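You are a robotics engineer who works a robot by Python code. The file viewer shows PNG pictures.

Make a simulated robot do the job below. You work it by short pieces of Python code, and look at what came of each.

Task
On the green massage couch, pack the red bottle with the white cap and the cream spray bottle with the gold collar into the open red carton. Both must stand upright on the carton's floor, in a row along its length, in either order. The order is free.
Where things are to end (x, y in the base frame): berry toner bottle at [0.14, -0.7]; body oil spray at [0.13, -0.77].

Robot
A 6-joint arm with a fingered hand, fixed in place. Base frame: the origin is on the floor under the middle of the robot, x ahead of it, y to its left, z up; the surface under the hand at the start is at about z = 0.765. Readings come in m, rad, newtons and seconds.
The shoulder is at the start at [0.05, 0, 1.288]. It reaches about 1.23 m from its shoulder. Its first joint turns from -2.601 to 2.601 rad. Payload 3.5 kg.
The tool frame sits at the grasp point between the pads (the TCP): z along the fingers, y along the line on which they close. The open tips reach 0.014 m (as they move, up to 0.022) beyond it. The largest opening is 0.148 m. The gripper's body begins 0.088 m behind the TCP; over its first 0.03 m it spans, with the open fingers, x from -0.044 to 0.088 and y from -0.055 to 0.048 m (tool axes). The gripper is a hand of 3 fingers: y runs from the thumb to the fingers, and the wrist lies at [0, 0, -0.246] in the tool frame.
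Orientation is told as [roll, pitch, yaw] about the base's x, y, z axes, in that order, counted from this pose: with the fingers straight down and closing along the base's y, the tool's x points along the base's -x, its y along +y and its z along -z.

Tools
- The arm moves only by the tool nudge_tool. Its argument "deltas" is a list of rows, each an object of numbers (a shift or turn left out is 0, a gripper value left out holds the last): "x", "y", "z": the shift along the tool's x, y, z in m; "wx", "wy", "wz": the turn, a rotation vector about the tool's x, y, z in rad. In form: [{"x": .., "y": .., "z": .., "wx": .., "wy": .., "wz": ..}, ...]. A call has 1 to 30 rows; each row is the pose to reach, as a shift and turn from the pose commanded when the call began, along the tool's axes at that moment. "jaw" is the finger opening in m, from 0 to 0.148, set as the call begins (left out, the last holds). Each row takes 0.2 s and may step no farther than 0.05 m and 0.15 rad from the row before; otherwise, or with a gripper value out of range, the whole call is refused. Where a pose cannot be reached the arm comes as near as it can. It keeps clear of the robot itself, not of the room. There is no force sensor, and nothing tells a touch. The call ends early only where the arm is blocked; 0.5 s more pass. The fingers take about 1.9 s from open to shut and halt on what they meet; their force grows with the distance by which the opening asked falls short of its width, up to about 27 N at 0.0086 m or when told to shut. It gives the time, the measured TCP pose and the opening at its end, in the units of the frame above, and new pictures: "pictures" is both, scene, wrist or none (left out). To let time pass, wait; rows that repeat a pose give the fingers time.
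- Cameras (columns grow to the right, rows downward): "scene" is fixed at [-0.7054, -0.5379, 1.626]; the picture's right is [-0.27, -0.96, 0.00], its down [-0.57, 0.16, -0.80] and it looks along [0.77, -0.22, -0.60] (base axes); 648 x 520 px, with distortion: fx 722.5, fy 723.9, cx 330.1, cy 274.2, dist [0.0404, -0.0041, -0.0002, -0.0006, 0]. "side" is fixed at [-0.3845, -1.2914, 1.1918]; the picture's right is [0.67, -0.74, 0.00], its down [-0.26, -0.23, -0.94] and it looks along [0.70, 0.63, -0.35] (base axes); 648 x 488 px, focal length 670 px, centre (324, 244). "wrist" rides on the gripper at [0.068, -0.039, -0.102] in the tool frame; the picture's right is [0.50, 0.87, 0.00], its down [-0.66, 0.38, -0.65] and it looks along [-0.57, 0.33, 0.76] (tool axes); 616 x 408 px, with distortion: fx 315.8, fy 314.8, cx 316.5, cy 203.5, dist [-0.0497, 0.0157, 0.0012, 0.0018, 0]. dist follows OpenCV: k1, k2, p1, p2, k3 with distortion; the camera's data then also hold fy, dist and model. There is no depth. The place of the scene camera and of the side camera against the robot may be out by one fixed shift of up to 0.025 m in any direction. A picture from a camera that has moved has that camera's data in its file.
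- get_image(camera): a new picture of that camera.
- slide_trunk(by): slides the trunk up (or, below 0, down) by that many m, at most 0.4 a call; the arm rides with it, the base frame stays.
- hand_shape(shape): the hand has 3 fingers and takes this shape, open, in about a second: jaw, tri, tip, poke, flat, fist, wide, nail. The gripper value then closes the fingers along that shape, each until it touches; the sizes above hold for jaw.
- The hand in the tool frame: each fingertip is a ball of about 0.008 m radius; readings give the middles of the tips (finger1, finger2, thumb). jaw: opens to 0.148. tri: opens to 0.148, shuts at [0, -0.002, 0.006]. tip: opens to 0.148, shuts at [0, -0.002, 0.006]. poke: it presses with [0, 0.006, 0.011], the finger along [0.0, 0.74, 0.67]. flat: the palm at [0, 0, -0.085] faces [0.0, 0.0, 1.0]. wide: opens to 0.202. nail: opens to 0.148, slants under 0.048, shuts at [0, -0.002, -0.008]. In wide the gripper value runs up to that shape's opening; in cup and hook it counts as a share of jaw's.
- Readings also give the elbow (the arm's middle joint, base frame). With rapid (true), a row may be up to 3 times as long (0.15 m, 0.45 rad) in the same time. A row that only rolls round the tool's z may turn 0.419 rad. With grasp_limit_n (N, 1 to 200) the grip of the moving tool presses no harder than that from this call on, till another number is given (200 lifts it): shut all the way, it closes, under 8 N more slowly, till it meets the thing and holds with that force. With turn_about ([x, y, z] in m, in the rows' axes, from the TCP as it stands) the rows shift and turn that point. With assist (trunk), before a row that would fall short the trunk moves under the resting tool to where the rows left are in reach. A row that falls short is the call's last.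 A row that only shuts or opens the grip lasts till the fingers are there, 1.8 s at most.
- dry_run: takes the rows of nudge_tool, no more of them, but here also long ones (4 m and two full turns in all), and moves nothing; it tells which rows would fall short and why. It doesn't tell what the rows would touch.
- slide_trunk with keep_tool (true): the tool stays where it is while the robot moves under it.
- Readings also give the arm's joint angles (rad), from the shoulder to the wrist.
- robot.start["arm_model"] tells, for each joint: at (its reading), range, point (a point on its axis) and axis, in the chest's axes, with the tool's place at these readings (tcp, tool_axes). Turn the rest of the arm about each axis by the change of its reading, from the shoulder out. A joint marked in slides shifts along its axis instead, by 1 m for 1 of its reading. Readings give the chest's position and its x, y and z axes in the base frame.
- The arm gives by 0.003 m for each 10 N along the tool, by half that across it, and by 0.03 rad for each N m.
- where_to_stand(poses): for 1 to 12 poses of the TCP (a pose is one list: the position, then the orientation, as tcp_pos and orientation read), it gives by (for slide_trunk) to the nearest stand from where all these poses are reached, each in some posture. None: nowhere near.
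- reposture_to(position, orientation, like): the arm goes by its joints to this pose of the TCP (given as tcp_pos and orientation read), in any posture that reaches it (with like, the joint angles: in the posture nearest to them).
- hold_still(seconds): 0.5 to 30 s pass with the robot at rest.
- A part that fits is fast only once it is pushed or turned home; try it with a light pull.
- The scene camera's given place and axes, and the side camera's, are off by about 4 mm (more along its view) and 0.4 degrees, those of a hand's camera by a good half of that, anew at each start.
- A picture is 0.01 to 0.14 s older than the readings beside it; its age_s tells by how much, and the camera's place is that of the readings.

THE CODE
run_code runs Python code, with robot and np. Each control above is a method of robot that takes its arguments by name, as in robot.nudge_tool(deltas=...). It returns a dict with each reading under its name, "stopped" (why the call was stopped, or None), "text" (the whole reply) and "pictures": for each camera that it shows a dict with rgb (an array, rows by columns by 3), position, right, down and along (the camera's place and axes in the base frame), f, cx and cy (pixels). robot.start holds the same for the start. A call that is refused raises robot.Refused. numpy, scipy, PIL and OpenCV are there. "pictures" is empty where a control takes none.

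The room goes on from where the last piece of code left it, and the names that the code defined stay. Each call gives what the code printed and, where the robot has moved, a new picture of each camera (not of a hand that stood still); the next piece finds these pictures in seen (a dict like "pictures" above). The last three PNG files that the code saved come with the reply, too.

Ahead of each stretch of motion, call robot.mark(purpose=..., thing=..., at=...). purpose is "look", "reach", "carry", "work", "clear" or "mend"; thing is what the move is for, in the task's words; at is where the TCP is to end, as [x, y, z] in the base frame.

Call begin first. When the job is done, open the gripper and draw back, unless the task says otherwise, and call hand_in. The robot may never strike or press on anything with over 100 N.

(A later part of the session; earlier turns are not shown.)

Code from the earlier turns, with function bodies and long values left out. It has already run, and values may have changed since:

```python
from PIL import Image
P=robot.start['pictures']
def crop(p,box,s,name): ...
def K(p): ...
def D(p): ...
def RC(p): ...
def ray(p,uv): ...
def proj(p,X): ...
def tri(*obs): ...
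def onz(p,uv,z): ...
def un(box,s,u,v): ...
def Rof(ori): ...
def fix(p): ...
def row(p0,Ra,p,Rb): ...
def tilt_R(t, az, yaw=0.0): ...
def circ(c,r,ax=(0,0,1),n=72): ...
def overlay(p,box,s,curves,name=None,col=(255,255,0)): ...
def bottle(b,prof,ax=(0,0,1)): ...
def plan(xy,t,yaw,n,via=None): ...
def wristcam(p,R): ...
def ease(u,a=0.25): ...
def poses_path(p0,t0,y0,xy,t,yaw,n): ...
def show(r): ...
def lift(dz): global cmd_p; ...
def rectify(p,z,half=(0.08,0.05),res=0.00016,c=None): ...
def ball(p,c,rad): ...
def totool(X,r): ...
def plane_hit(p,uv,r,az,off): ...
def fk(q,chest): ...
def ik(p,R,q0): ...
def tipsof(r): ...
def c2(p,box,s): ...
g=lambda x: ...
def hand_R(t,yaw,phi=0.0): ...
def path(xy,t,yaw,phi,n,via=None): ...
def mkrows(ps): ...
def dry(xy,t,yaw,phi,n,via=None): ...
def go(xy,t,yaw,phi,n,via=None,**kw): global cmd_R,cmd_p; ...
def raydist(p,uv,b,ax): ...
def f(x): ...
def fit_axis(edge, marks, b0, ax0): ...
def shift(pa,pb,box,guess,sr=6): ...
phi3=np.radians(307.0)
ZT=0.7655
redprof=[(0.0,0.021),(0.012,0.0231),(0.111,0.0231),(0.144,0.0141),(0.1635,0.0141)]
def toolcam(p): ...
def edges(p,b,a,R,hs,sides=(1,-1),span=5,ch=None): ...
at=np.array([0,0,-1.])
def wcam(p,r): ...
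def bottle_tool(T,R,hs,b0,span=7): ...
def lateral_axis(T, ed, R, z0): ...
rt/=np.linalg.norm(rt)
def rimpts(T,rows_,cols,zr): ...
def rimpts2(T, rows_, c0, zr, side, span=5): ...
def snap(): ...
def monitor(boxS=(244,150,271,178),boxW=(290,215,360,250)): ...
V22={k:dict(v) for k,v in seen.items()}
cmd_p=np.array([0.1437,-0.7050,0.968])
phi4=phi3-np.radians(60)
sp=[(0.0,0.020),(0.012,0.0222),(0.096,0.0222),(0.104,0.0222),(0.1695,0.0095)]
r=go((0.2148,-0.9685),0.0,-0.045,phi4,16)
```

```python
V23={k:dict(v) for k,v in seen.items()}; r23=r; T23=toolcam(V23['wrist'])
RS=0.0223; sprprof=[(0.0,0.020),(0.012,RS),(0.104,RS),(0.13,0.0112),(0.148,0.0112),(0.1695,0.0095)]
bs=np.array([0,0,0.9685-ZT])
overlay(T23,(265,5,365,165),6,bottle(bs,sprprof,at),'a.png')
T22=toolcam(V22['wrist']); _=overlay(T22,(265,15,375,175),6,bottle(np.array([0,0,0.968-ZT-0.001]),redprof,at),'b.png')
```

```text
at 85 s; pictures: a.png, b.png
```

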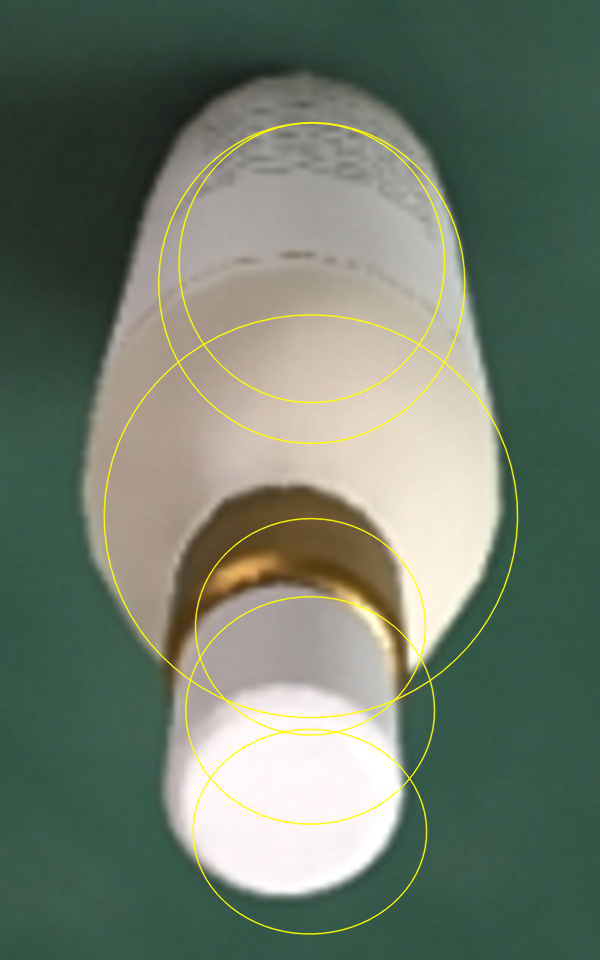

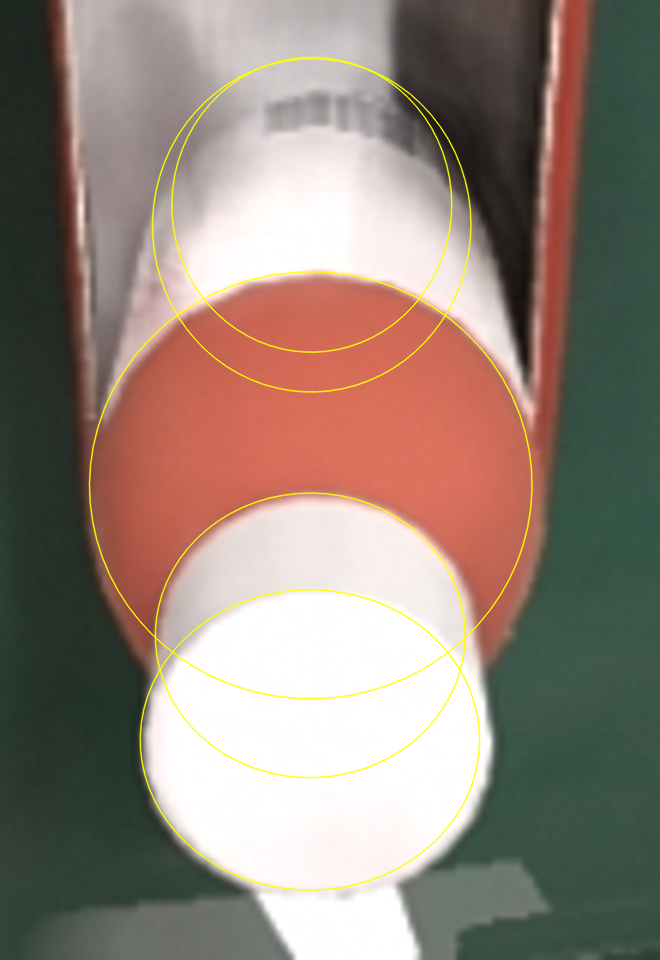

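```python
c=onz(T23,un((265,5),6,285,790),bs[2]-0.1695); c[2]=0; c-=rt*0.0007
dw=Rof(r['orientation'])@c; print(c,dw)
r=go(cmd_p[:2]+dw[:2],0.0,-0.045,phi4,2)
zg=ZT+0.097+0.0055
r=lift(zg-0.0005-cmd_p[2])
r=robot.nudge_tool(deltas=[{'x':0.0}],jaw=0.0,grasp_limit_n=20); show(r)
```

```text
[ 0.0023 -0.0044  0.    ] [ 0.0049 -0.0006  0.    ]
{'stopped': None, 'time': 85.3, 'tcp_pos': [0.218, -0.9691, 0.9672], 'orientation': [0.001, -0.002, 1.925], 'gripper_width': 0.074, 'fingertips': [[0.0391, 0.0214, 0.0054], [-0.0395, 0.0223, 0.0057], [-0.0001, -0.0452, 0.0059]], 'joint angles': [1.398, 0.0, 0.272, 0.272, 0.0, -1.573, 1.388], 'chest position': [0.0006, 0.001, 1.2131]}
cmd [ 0.2197 -0.9691  0.968 ] err [-0.0017  0.     -0.0008] [ 0.0015  0.0016 -0.0022]
{'stopped': None, 'time': 86.9, 'tcp_pos': [0.2173, -0.9697, 0.8667], 'orientation': [0.001, -0.002, 1.925], 'gripper_width': 0.074, 'fingertips': [[0.0391, 0.0214, 0.0054], [-0.0395, 0.0223, 0.0057], [-0.0001, -0.0452, 0.0059]], 'joint angles': [1.398, 0.0, 0.272, 0.272, 0.0, -1.573, 1.388], 'chest position': [0.001, -0.0008, 1.1128]}
cmd [ 0.2197 -0.9691  0.8675]
{'stopped': None, 'time': 88.7, 'tcp_pos': [0.2173, -0.9699, 0.8665], 'orientation': [0.001, -0.002, 1.925], 'gripper_width': 0.0384, 'fingertips': [[0.0227, 0.0131, 0.0062], [-0.0259, 0.0151, 0.0057], [0.0, -0.0251, 0.0053]], 'joint angles': [1.398, 0.0, 0.272, 0.272, 0.0, -1.573, 1.388], 'chest position': [0.0011, -0.001, 1.1129]}
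at 89 s; pictures: scene, wrist, side
```

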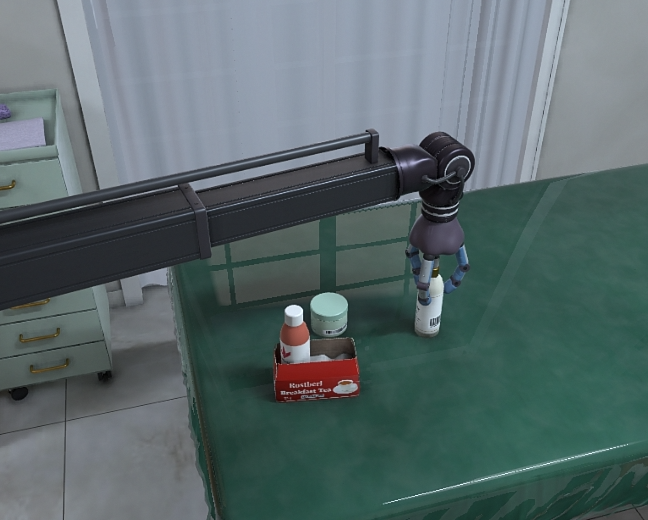

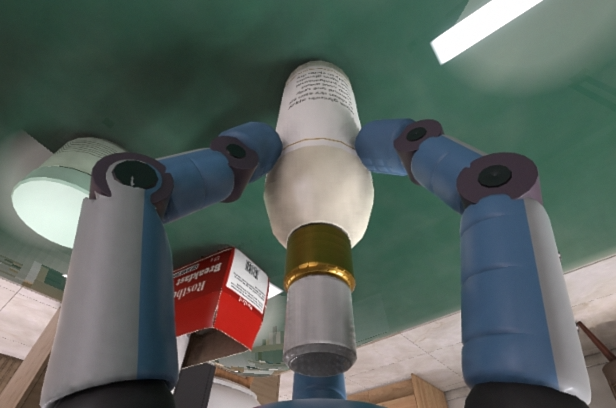

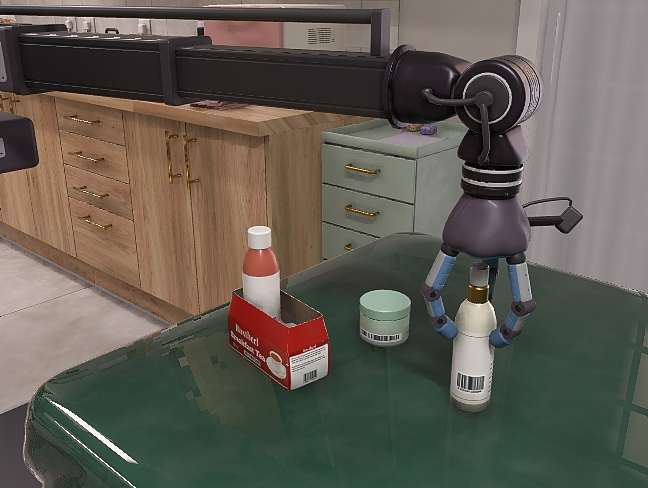

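```python
V24={k:dict(v) for k,v in seen.items()}; r24=r
robot.mark(purpose="carry",thing="cream spray bottle with the gold collar",at=[0.131,-0.773,0.869])
r=lift(0.095)
w=robot.get_image(camera='wrist')['pictures']['wrist']
print(shift(V24['wrist'],w,(288,245,355,295),(0,0),10))
tgt=np.array([0.1322,-0.7712])
for n_ in (14,15,16): dry(tgt,0.0,-0.045,phi4,n_)
```

```text
{'stopped': None, 'time': 90.3, 'tcp_pos': [0.2186, -0.9707, 0.9625], 'orientation': [0.001, -0.002, 1.925], 'gripper_width': 0.0386, 'fingertips': [[0.0212, 0.0121, 0.0045], [-0.0265, 0.0149, 0.0051], [0.0, -0.0251, 0.0053]], 'joint angles': [1.398, 0.0, 0.272, 0.272, 0.0, -1.573, 1.388], 'chest position': [-0.0009, -0.0002, 1.2088]}
cmd [ 0.2197 -0.9691  0.9625]
(array([1.25 , 1.625]), 0.9581410884857178)
every row is in reach
fingertips at the last pose, as now bent (base frame): [[0.126, -0.797, 0.957], [0.108, -0.753, 0.957], [0.154, -0.763, 0.957]]
max step 0.020609562404428978 0.0
every row is in reach
fingertips at the last pose, as now bent (base frame): [[0.126, -0.797, 0.957], [0.108, -0.753, 0.957], [0.154, -0.763, 0.957]]
max step 0.019235591577467008 0.0
every row is in reach
fingertips at the last pose, as now bent (base frame): [[0.126, -0.797, 0.957], [0.108, -0.753, 0.957], [0.154, -0.763, 0.957]]
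max step 0.01803336710387538 0.0
at 90 s; pictures: scene, wrist, side
```

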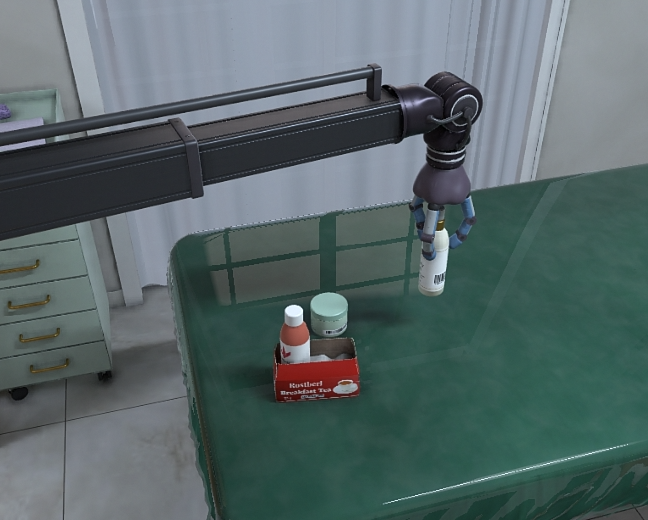

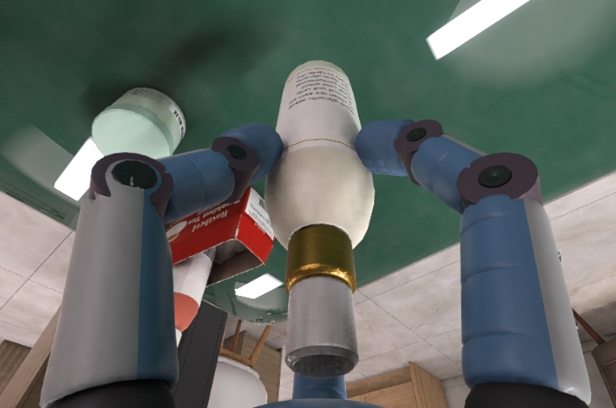

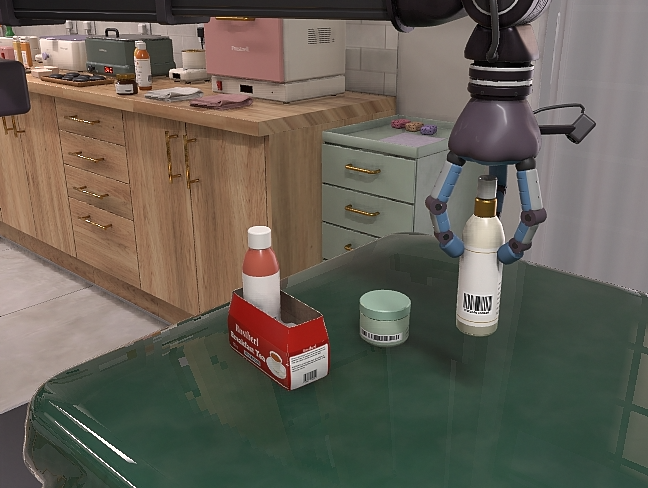

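```python
V25={k:dict(v) for k,v in seen.items()}; r25=r; T25=toolcam(V25['wrist'])
bs=np.array([0,0,0.8668-ZT])
ed=bottle_tool(T25,RS,[0.016,0.025,0.035,0.045,0.055],bs); print([x[1].round(1).tolist() for x in ed]); print(lateral_axis(T25,ed,RS,bs[2]))
def both(pa,pb,box,s,curves): return np.hstack([overlay(pa,box,s,curves),overlay(pb,box,s,curves)])
Image.fromarray(both(toolcam(V24['wrist']),T25,(255,50,385,385),3,bottle(bs,sprprof,at))).save('a.png')
Rm=Rof(r['orientation']); tp=np.array([0.2178,-0.970,0.9622])
overlay(fix(V25['side']),(440,168,530,342),6,bottle(tp+Rm@bs,sprprof,Rm@at),'b.png'); _=overlay(fix(V25['scene']),(400,200,480,302),9,bottle(tp+Rm@bs,sprprof,Rm@at),'c.png')
```

```text
[[282.5, 91.6], [352.3, 91.2], [281.3, 97.4], [353.9, 96.9], [279.8, 104.5], [355.5, 103.9], [278.5, 112.2], [357.0, 111.7], [276.8, 120.7], [359.2, 120.0]]
(array([ 0.0006, -0.0054,  0.0219]), np.float64(0.00015960028292687223))
at 90 s; pictures: a.png, b.png, c.png
```

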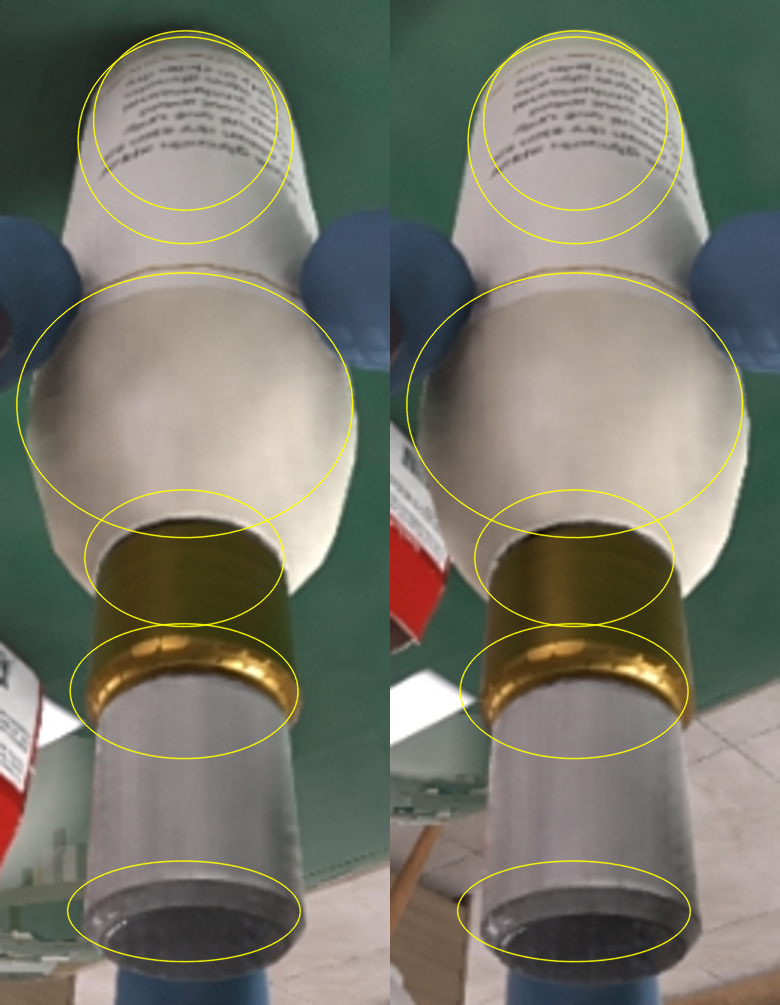

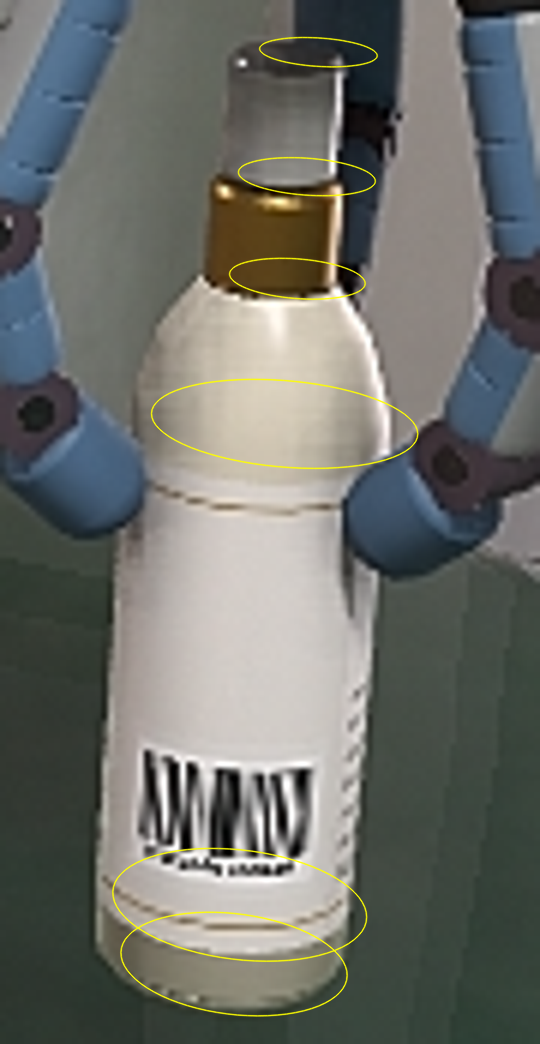

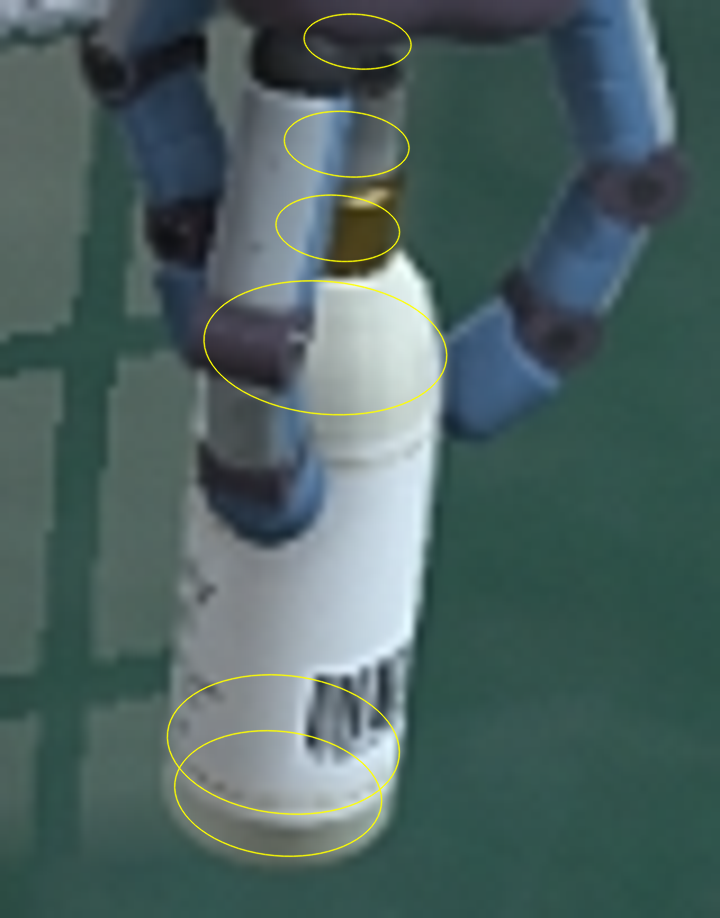

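```python
r=go(tgt,0.0,-0.045,phi4,15)
if 'out of reach' in r['text']: print(r['text'])
```

```text
{'stopped': None, 'time': 93.8, 'tcp_pos': [0.13, -0.7731, 0.9629], 'orientation': [0.001, -0.002, 1.925], 'gripper_width': 0.039, 'fingertips': [[0.0206, 0.0124, 0.005], [-0.0265, 0.0149, 0.0051], [0.0006, -0.024, 0.005]], 'joint angles': [1.466, 0.0, 0.168, 0.168, 0.0, -1.573, 1.319], 'chest position': [0.0007, -0.0002, 1.2085]}
cmd [ 0.1322 -0.7712  0.9625] err [-0.0022 -0.0019  0.0004] [ 0.0015  0.0016 -0.0022]
at 94 s; pictures: scene, wrist, side
```

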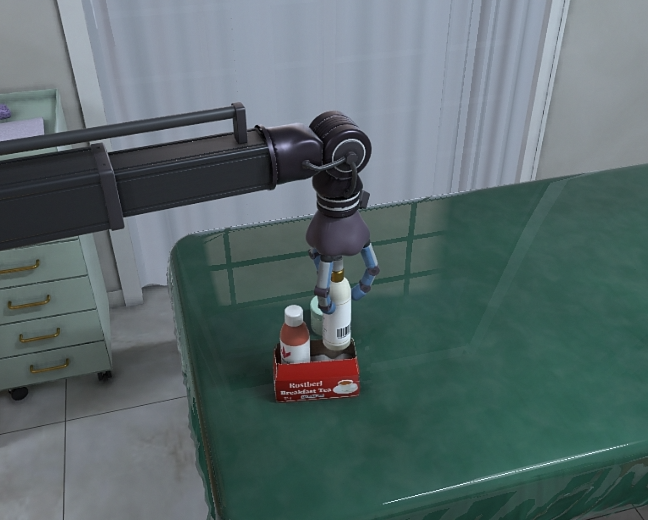

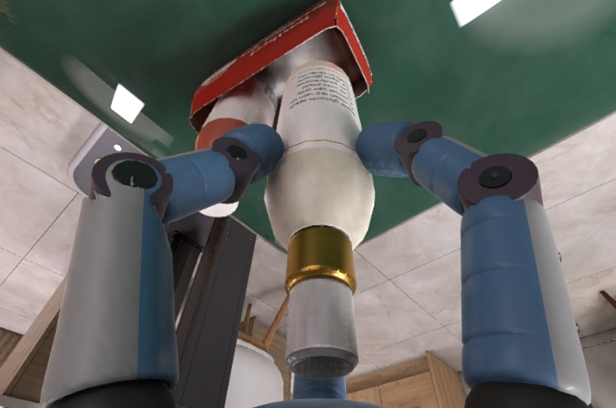

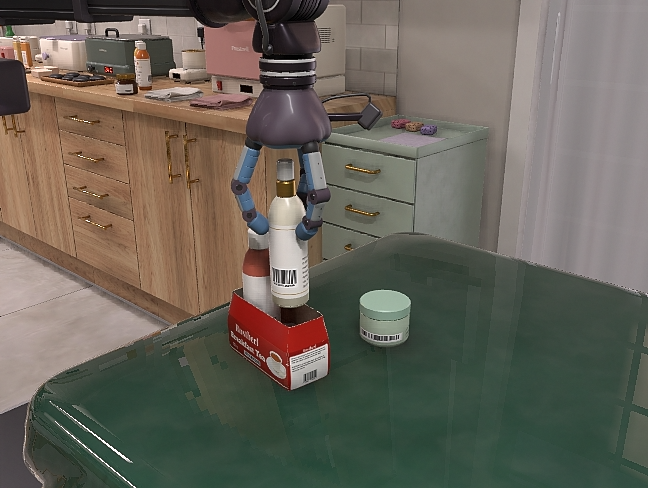

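```python
V26={k:dict(v) for k,v in seen.items()}; r26=r; T26=toolcam(V26['wrist'])
Rm=Rof(r['orientation']); Lw=np.array([0.1666,0.986,0]); Ww=np.array([0.986,-0.1666,0]); Lt,Wt=Rm.T@Lw,Rm.T@Ww
zr=0.9625-0.846
def rect(c_l,c_w,z): return np.array([Lt*(c_l+a)+Wt*(c_w+b)+[0,0,z] for a,b in [(0.064,0.0255),(-0.064,0.0255),(-0.064,-0.0255),(0.064,-0.0255),(0.064,0.0255)]])
def dense(c): return np.vstack([np.linspace(a,b,10) for a,b in zip(c,c[1:])])
overlay(T26,(180,0,385,135),5,[dense(rect(0.035,0,zr))]+bottle(bs,sprprof,at)[:2],'a.png')
Rr=np.array([[*(np.array([0.130,-0.7731])+Lw[:2]*(0.035+a)+Ww[:2]*b),0.846] for a,b in [(0.064,0.0255),(-0.064,0.0255),(-0.064,-0.0255),(0.064,-0.0255),(0.064,0.0255)]])
tp=np.array([0.130,-0.7731,0.9625])
overlay(fix(V26['side']),(222,255,337,345),9,[Rr]+bottle(tp+Rm@bs,sprprof,Rm@at)[:2],'b.png')
_=overlay(fix(V26['scene']),(265,315,370,380),9,[Rr]+bottle(tp+Rm@bs,sprprof,Rm@at)[:2],'c.png')
```

```text
at 94 s; pictures: a.png, b.png, c.png
```

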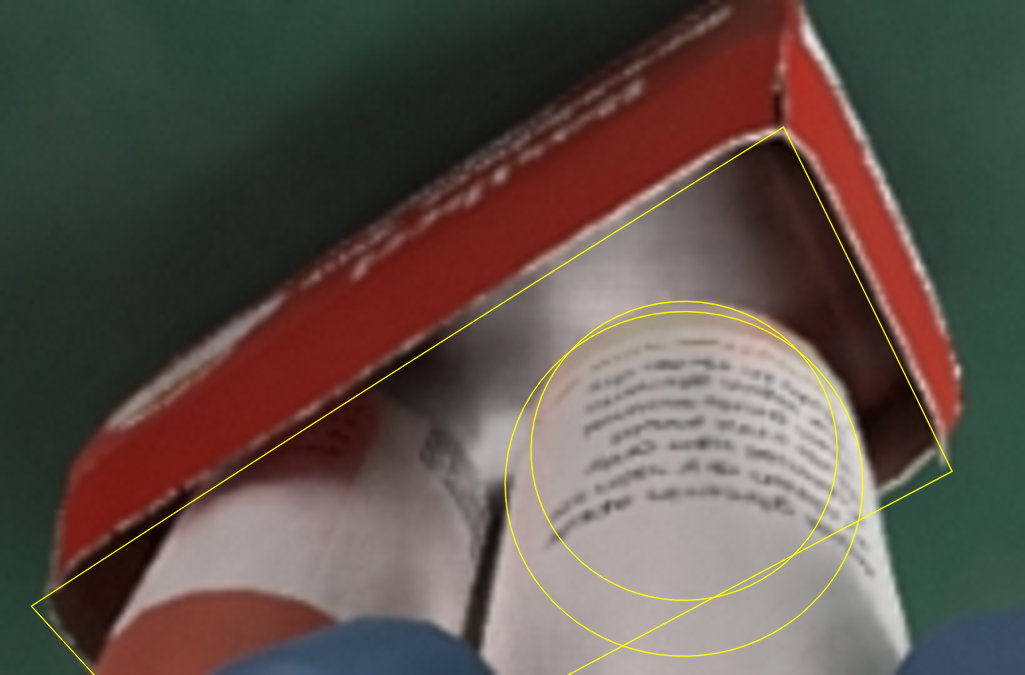

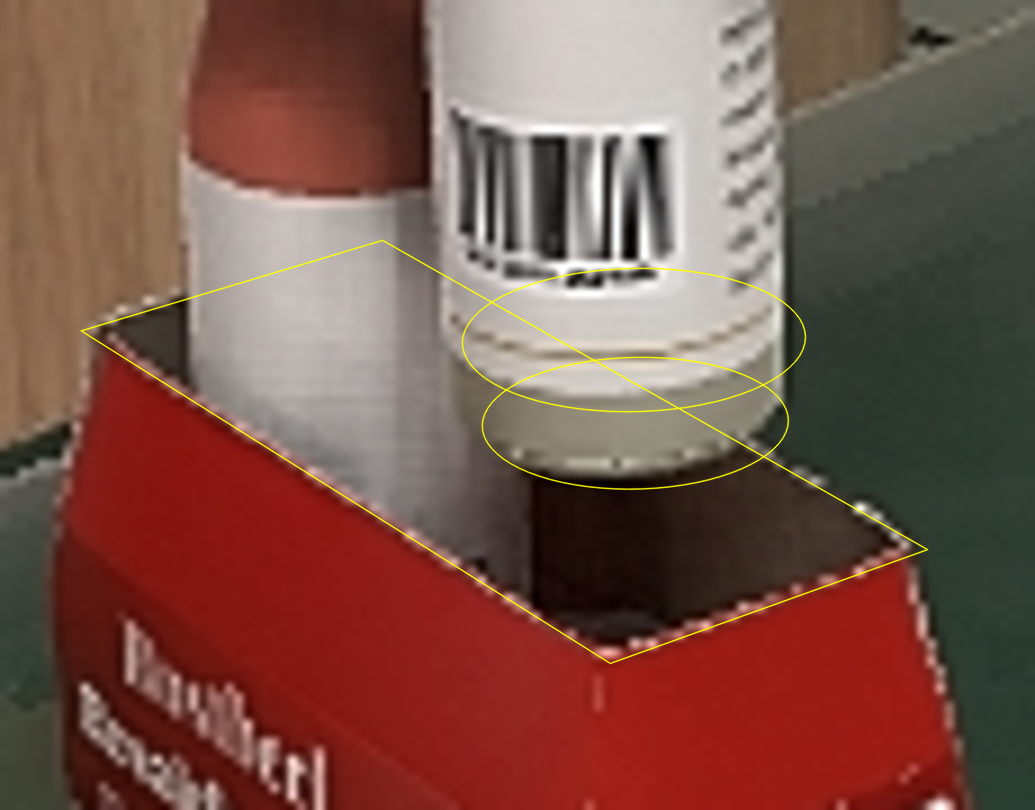

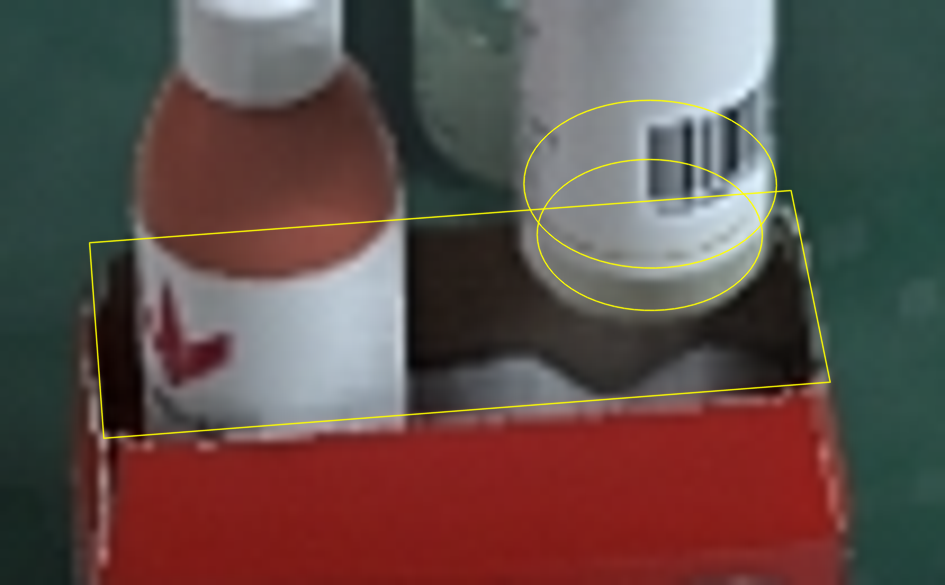

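```python
r=go(cmd_p[:2]+Ww[:2]*0.0024+Lw[:2]*0.0005,0.0,-0.045,phi4,2)
ref=snap(); ref_z=cmd_p[2]; ref_c=np.array([0.132,-0.773,1.005])
T27=toolcam(ref['wrist']); _=overlay(T27,(180,0,385,135),5,[dense(rect(0.0345,0,zr))]+bottle(bs,sprprof,at)[:2],'a.png')
mon2=lambda: monitor(boxS=(276,160,297,198),boxW=(288,245,355,295))
r=lift(-0.022); m=mon2()
```

```text
{'stopped': None, 'time': 94.6, 'tcp_pos': [0.1333, -0.773, 0.9632], 'orientation': [0.001, -0.002, 1.925], 'gripper_width': 0.039, 'fingertips': [[0.0206, 0.0124, 0.005], [-0.0265, 0.0149, 0.0051], [0.0006, -0.024, 0.005]], 'joint angles': [1.464, 0.0, 0.169, 0.169, 0.0, -1.573, 1.323], 'chest position': [0.0006, -0.0002, 1.2085]}
cmd [ 0.1346 -0.7711  0.9625] err [-0.0013 -0.0019  0.0007] [ 0.0015  0.0016 -0.0022]
{'stopped': None, 'time': 95.4, 'tcp_pos': [0.1326, -0.7731, 0.941], 'orientation': [0.001, -0.002, 1.925], 'gripper_width': 0.039, 'fingertips': [[0.0206, 0.0124, 0.005], [-0.0265, 0.0149, 0.0051], [0.0006, -0.024, 0.005]], 'joint angles': [1.464, 0.0, 0.169, 0.169, 0.0, -1.573, 1.323], 'chest position': [-0.0007, 0.0004, 1.1859]}
cmd [ 0.1346 -0.7711  0.9405]
down 0.0220  bottle lag mm -0.3 side-x px 0.4 (q 0.93) | in hand px [-0.25  -0.125] 0.98 | carton px [0. 0.] [0. 0.]
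at 95 s; pictures: scene, wrist, side, a.png
```

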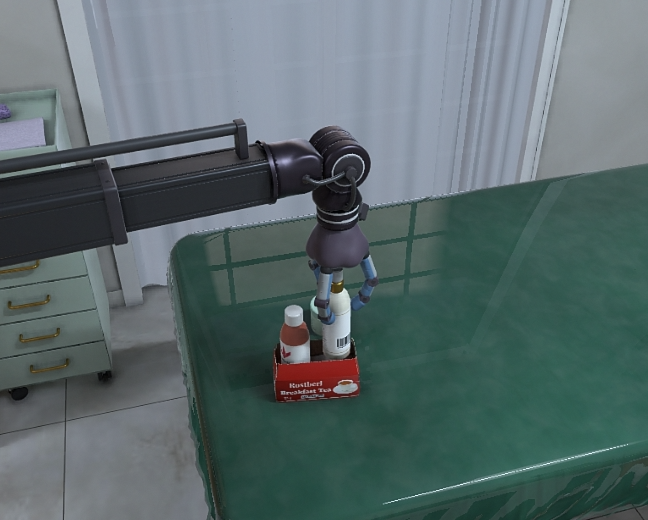

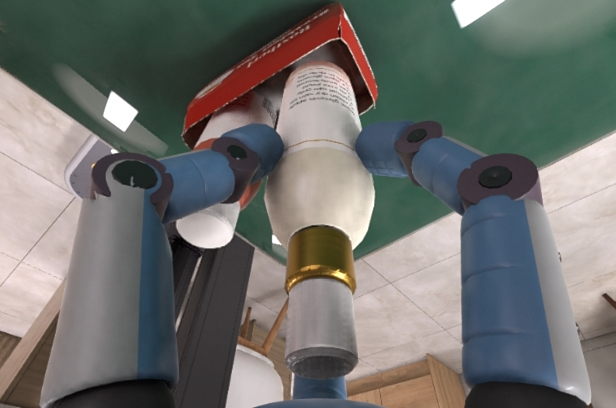

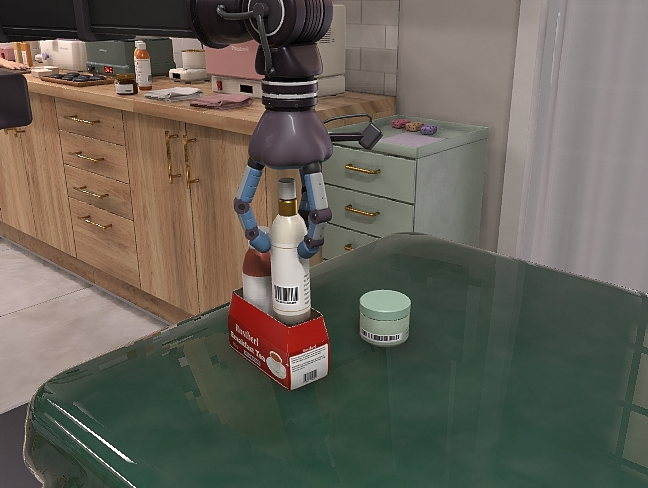

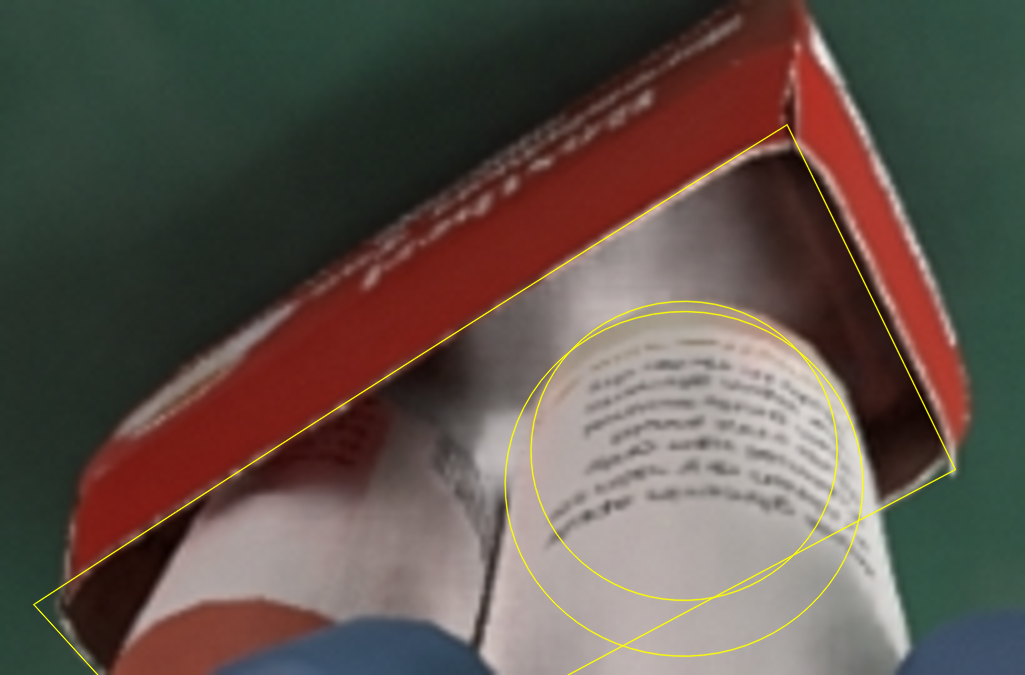

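```python
r=lift(0.8685-cmd_p[2]); m=mon2()
```

```text
{'stopped': None, 'time': 96.8, 'tcp_pos': [0.1321, -0.7727, 0.869], 'orientation': [0.001, -0.002, 1.925], 'gripper_width': 0.039, 'fingertips': [[0.0206, 0.0124, 0.005], [-0.0265, 0.0149, 0.0051], [0.0006, -0.024, 0.005]], 'joint angles': [1.464, 0.0, 0.169, 0.169, 0.0, -1.573, 1.323], 'chest position': [-0.0003, 0.0006, 1.1145]}
cmd [ 0.1346 -0.7711  0.8685]
down 0.0940  bottle lag mm -0.1 side-x px 0.5 (q 0.72) | in hand px [-0.125  0.   ] 0.91 | carton px [0. 0.] [0. 0.]
at 97 s; pictures: scene, wrist, side
```

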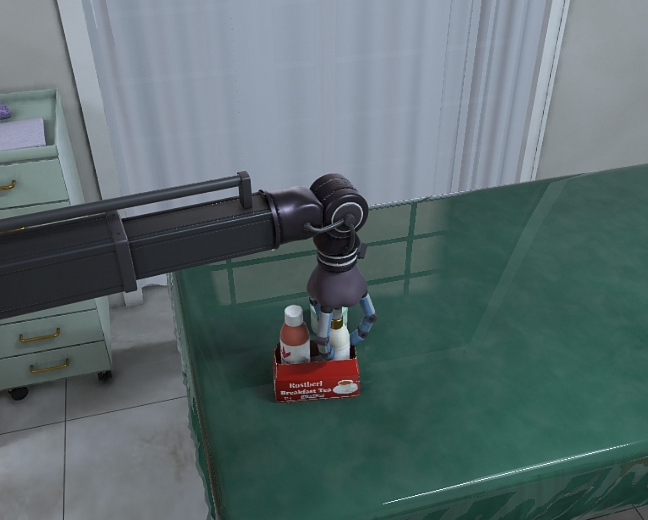

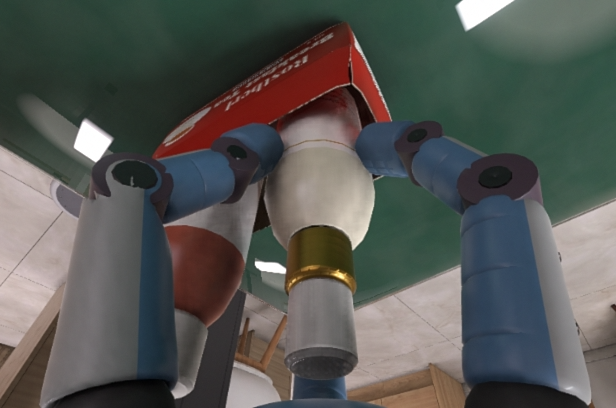

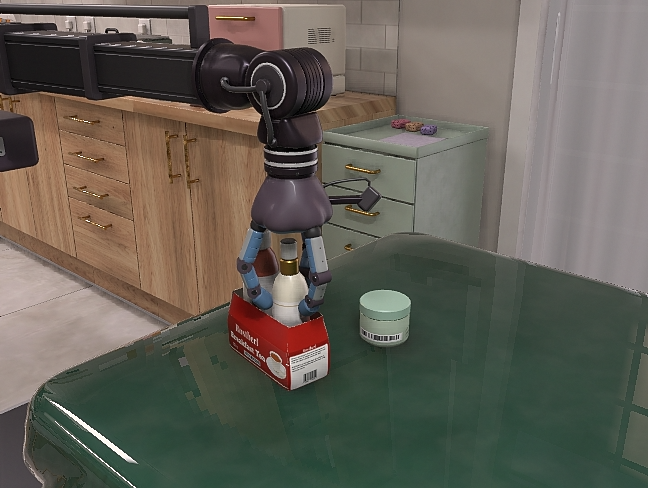

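```python
robot.mark(purpose="clear",thing="cream spray bottle with the gold collar",at=[0.132,-0.773,1.05])
r=robot.nudge_tool(deltas=[{'x':0.0}],jaw=0.072); show(r)
m=mon2()
if m[2]<0.6: r=lift(0.18)
```

```text
{'stopped': None, 'time': 98.2, 'tcp_pos': [0.1324, -0.7716, 0.8685], 'orientation': [0.001, -0.002, 1.925], 'gripper_width': 0.0722, 'fingertips': [[0.0384, 0.022, 0.005], [-0.0391, 0.022, 0.0065], [0.0, -0.0436, 0.0059]], 'joint angles': [1.464, 0.0, 0.169, 0.169, 0.0, -1.573, 1.323], 'chest position': [-0.0001, 0.0004, 1.1134]}
down 0.0940  bottle lag mm -0.1 side-x px 2.0 (q 0.73) | in hand px [-0.75 -2.  ] 0.88 | carton px [0. 0.] [0. 0.]
{'stopped': None, 'time': 100.7, 'tcp_pos': [0.1325, -0.7735, 1.0488], 'orientation': [0.001, -0.002, 1.925], 'gripper_width': 0.0722, 'fingertips': [[0.0384, 0.022, 0.005], [-0.038, 0.0218, 0.0056], [0.0, -0.0436, 0.0059]], 'joint angles': [1.464, 0.0, 0.169, 0.169, 0.0, -1.573, 1.323], 'chest position': [-0.0002, -0.0002, 1.2933]}
cmd [ 0.1346 -0.7711  1.0485]
at 101 s; pictures: scene, wrist, side
```

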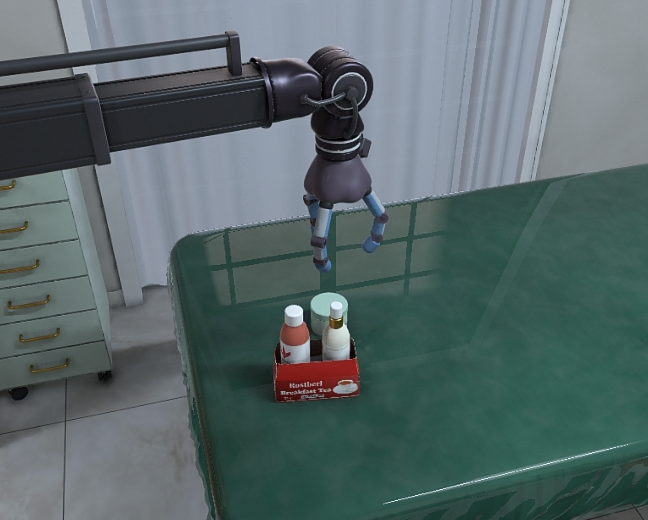

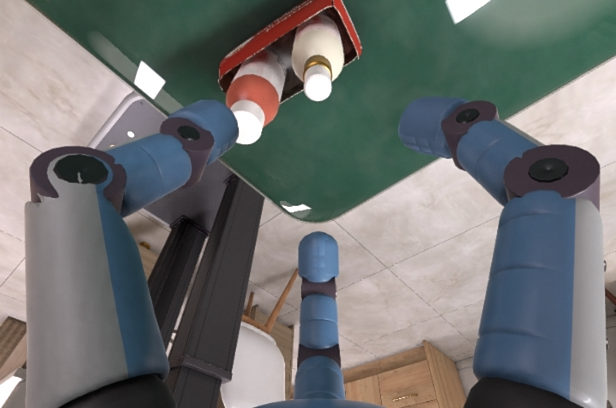

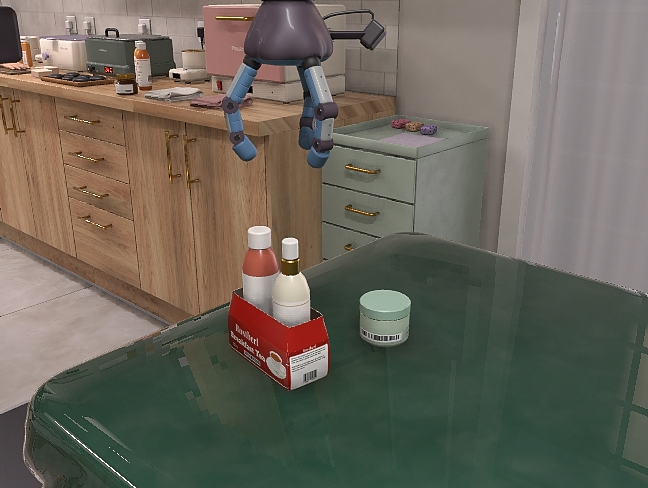

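```python
F={k:dict(v) for k,v in seen.items()}; SF,SdF=fix(F['scene']),fix(F['side'])
rt_=tri((SF,(293.3,310.5)),(SdF,(259,230)))[0]; sp_=tri((SF,(335.5,305.5)),(SdF,(289.5,240.5)))[0]; print('red top',rt_,'spray top',sp_)
print('carton',shift(P['side'],F['side'],(286,345,330,392),(0,0)),shift(P['scene'],F['scene'],(272,378,362,403),(0,0)),'jar',shift(P['side'],F['side'],(355,286,415,350),(0,0)))
cv=bottle(np.array([rt_[0],rt_[1],rt_[2]-0.1635]),redprof)[2:]+bottle(np.array([sp_[0],sp_[1],sp_[2]-0.1695]),sprprof)[2:]
overlay(SdF,(220,218,340,395),6,cv,'a.png'); _=overlay(SF,(262,288,372,408),8,cv,'b.png')
```

```text
red top [ 0.141  -0.7065  0.9307] spray top [ 0.129  -0.7704  0.936 ]
carton (array([0., 0.]), 0.9972754716873169) (array([0., 0.]), 0.9977650046348572) jar (array([0., 0.]), 0.9975612759590149)
at 101 s; pictures: a.png, b.png
```

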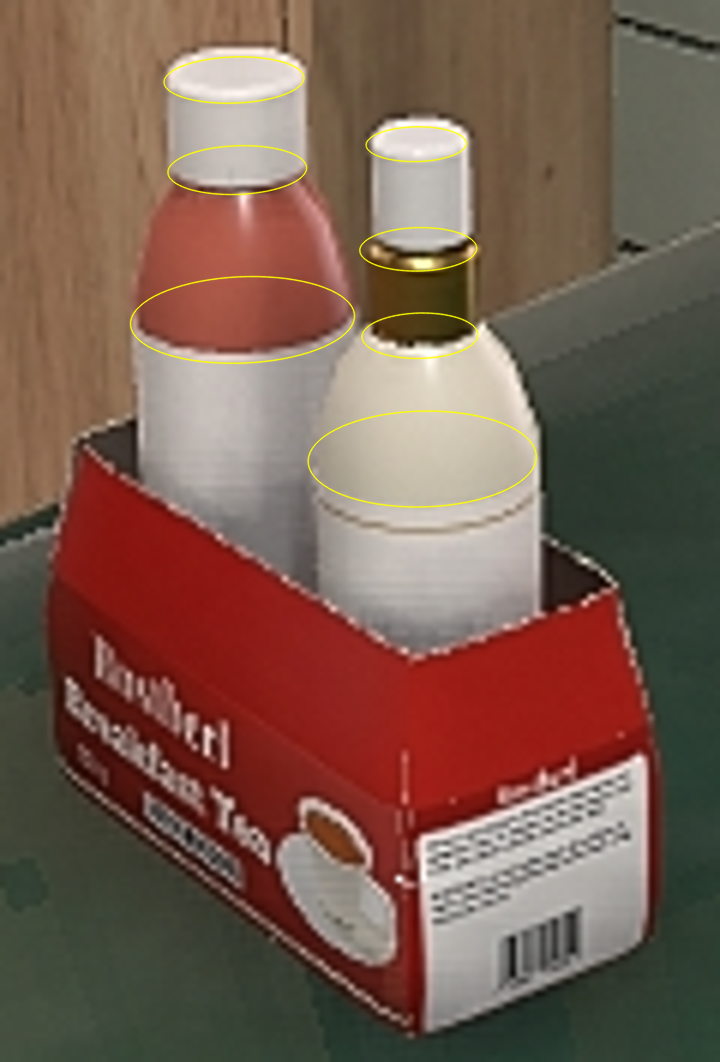

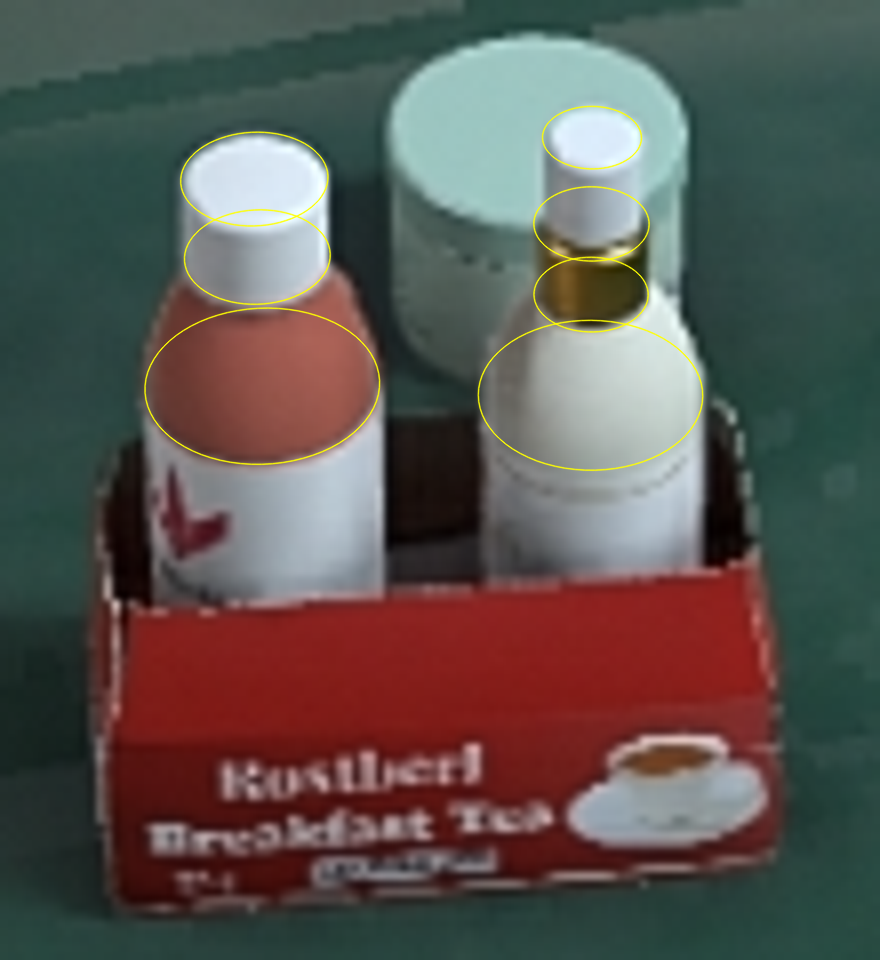

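Request:
hand_in()

```text
Handed in.
```

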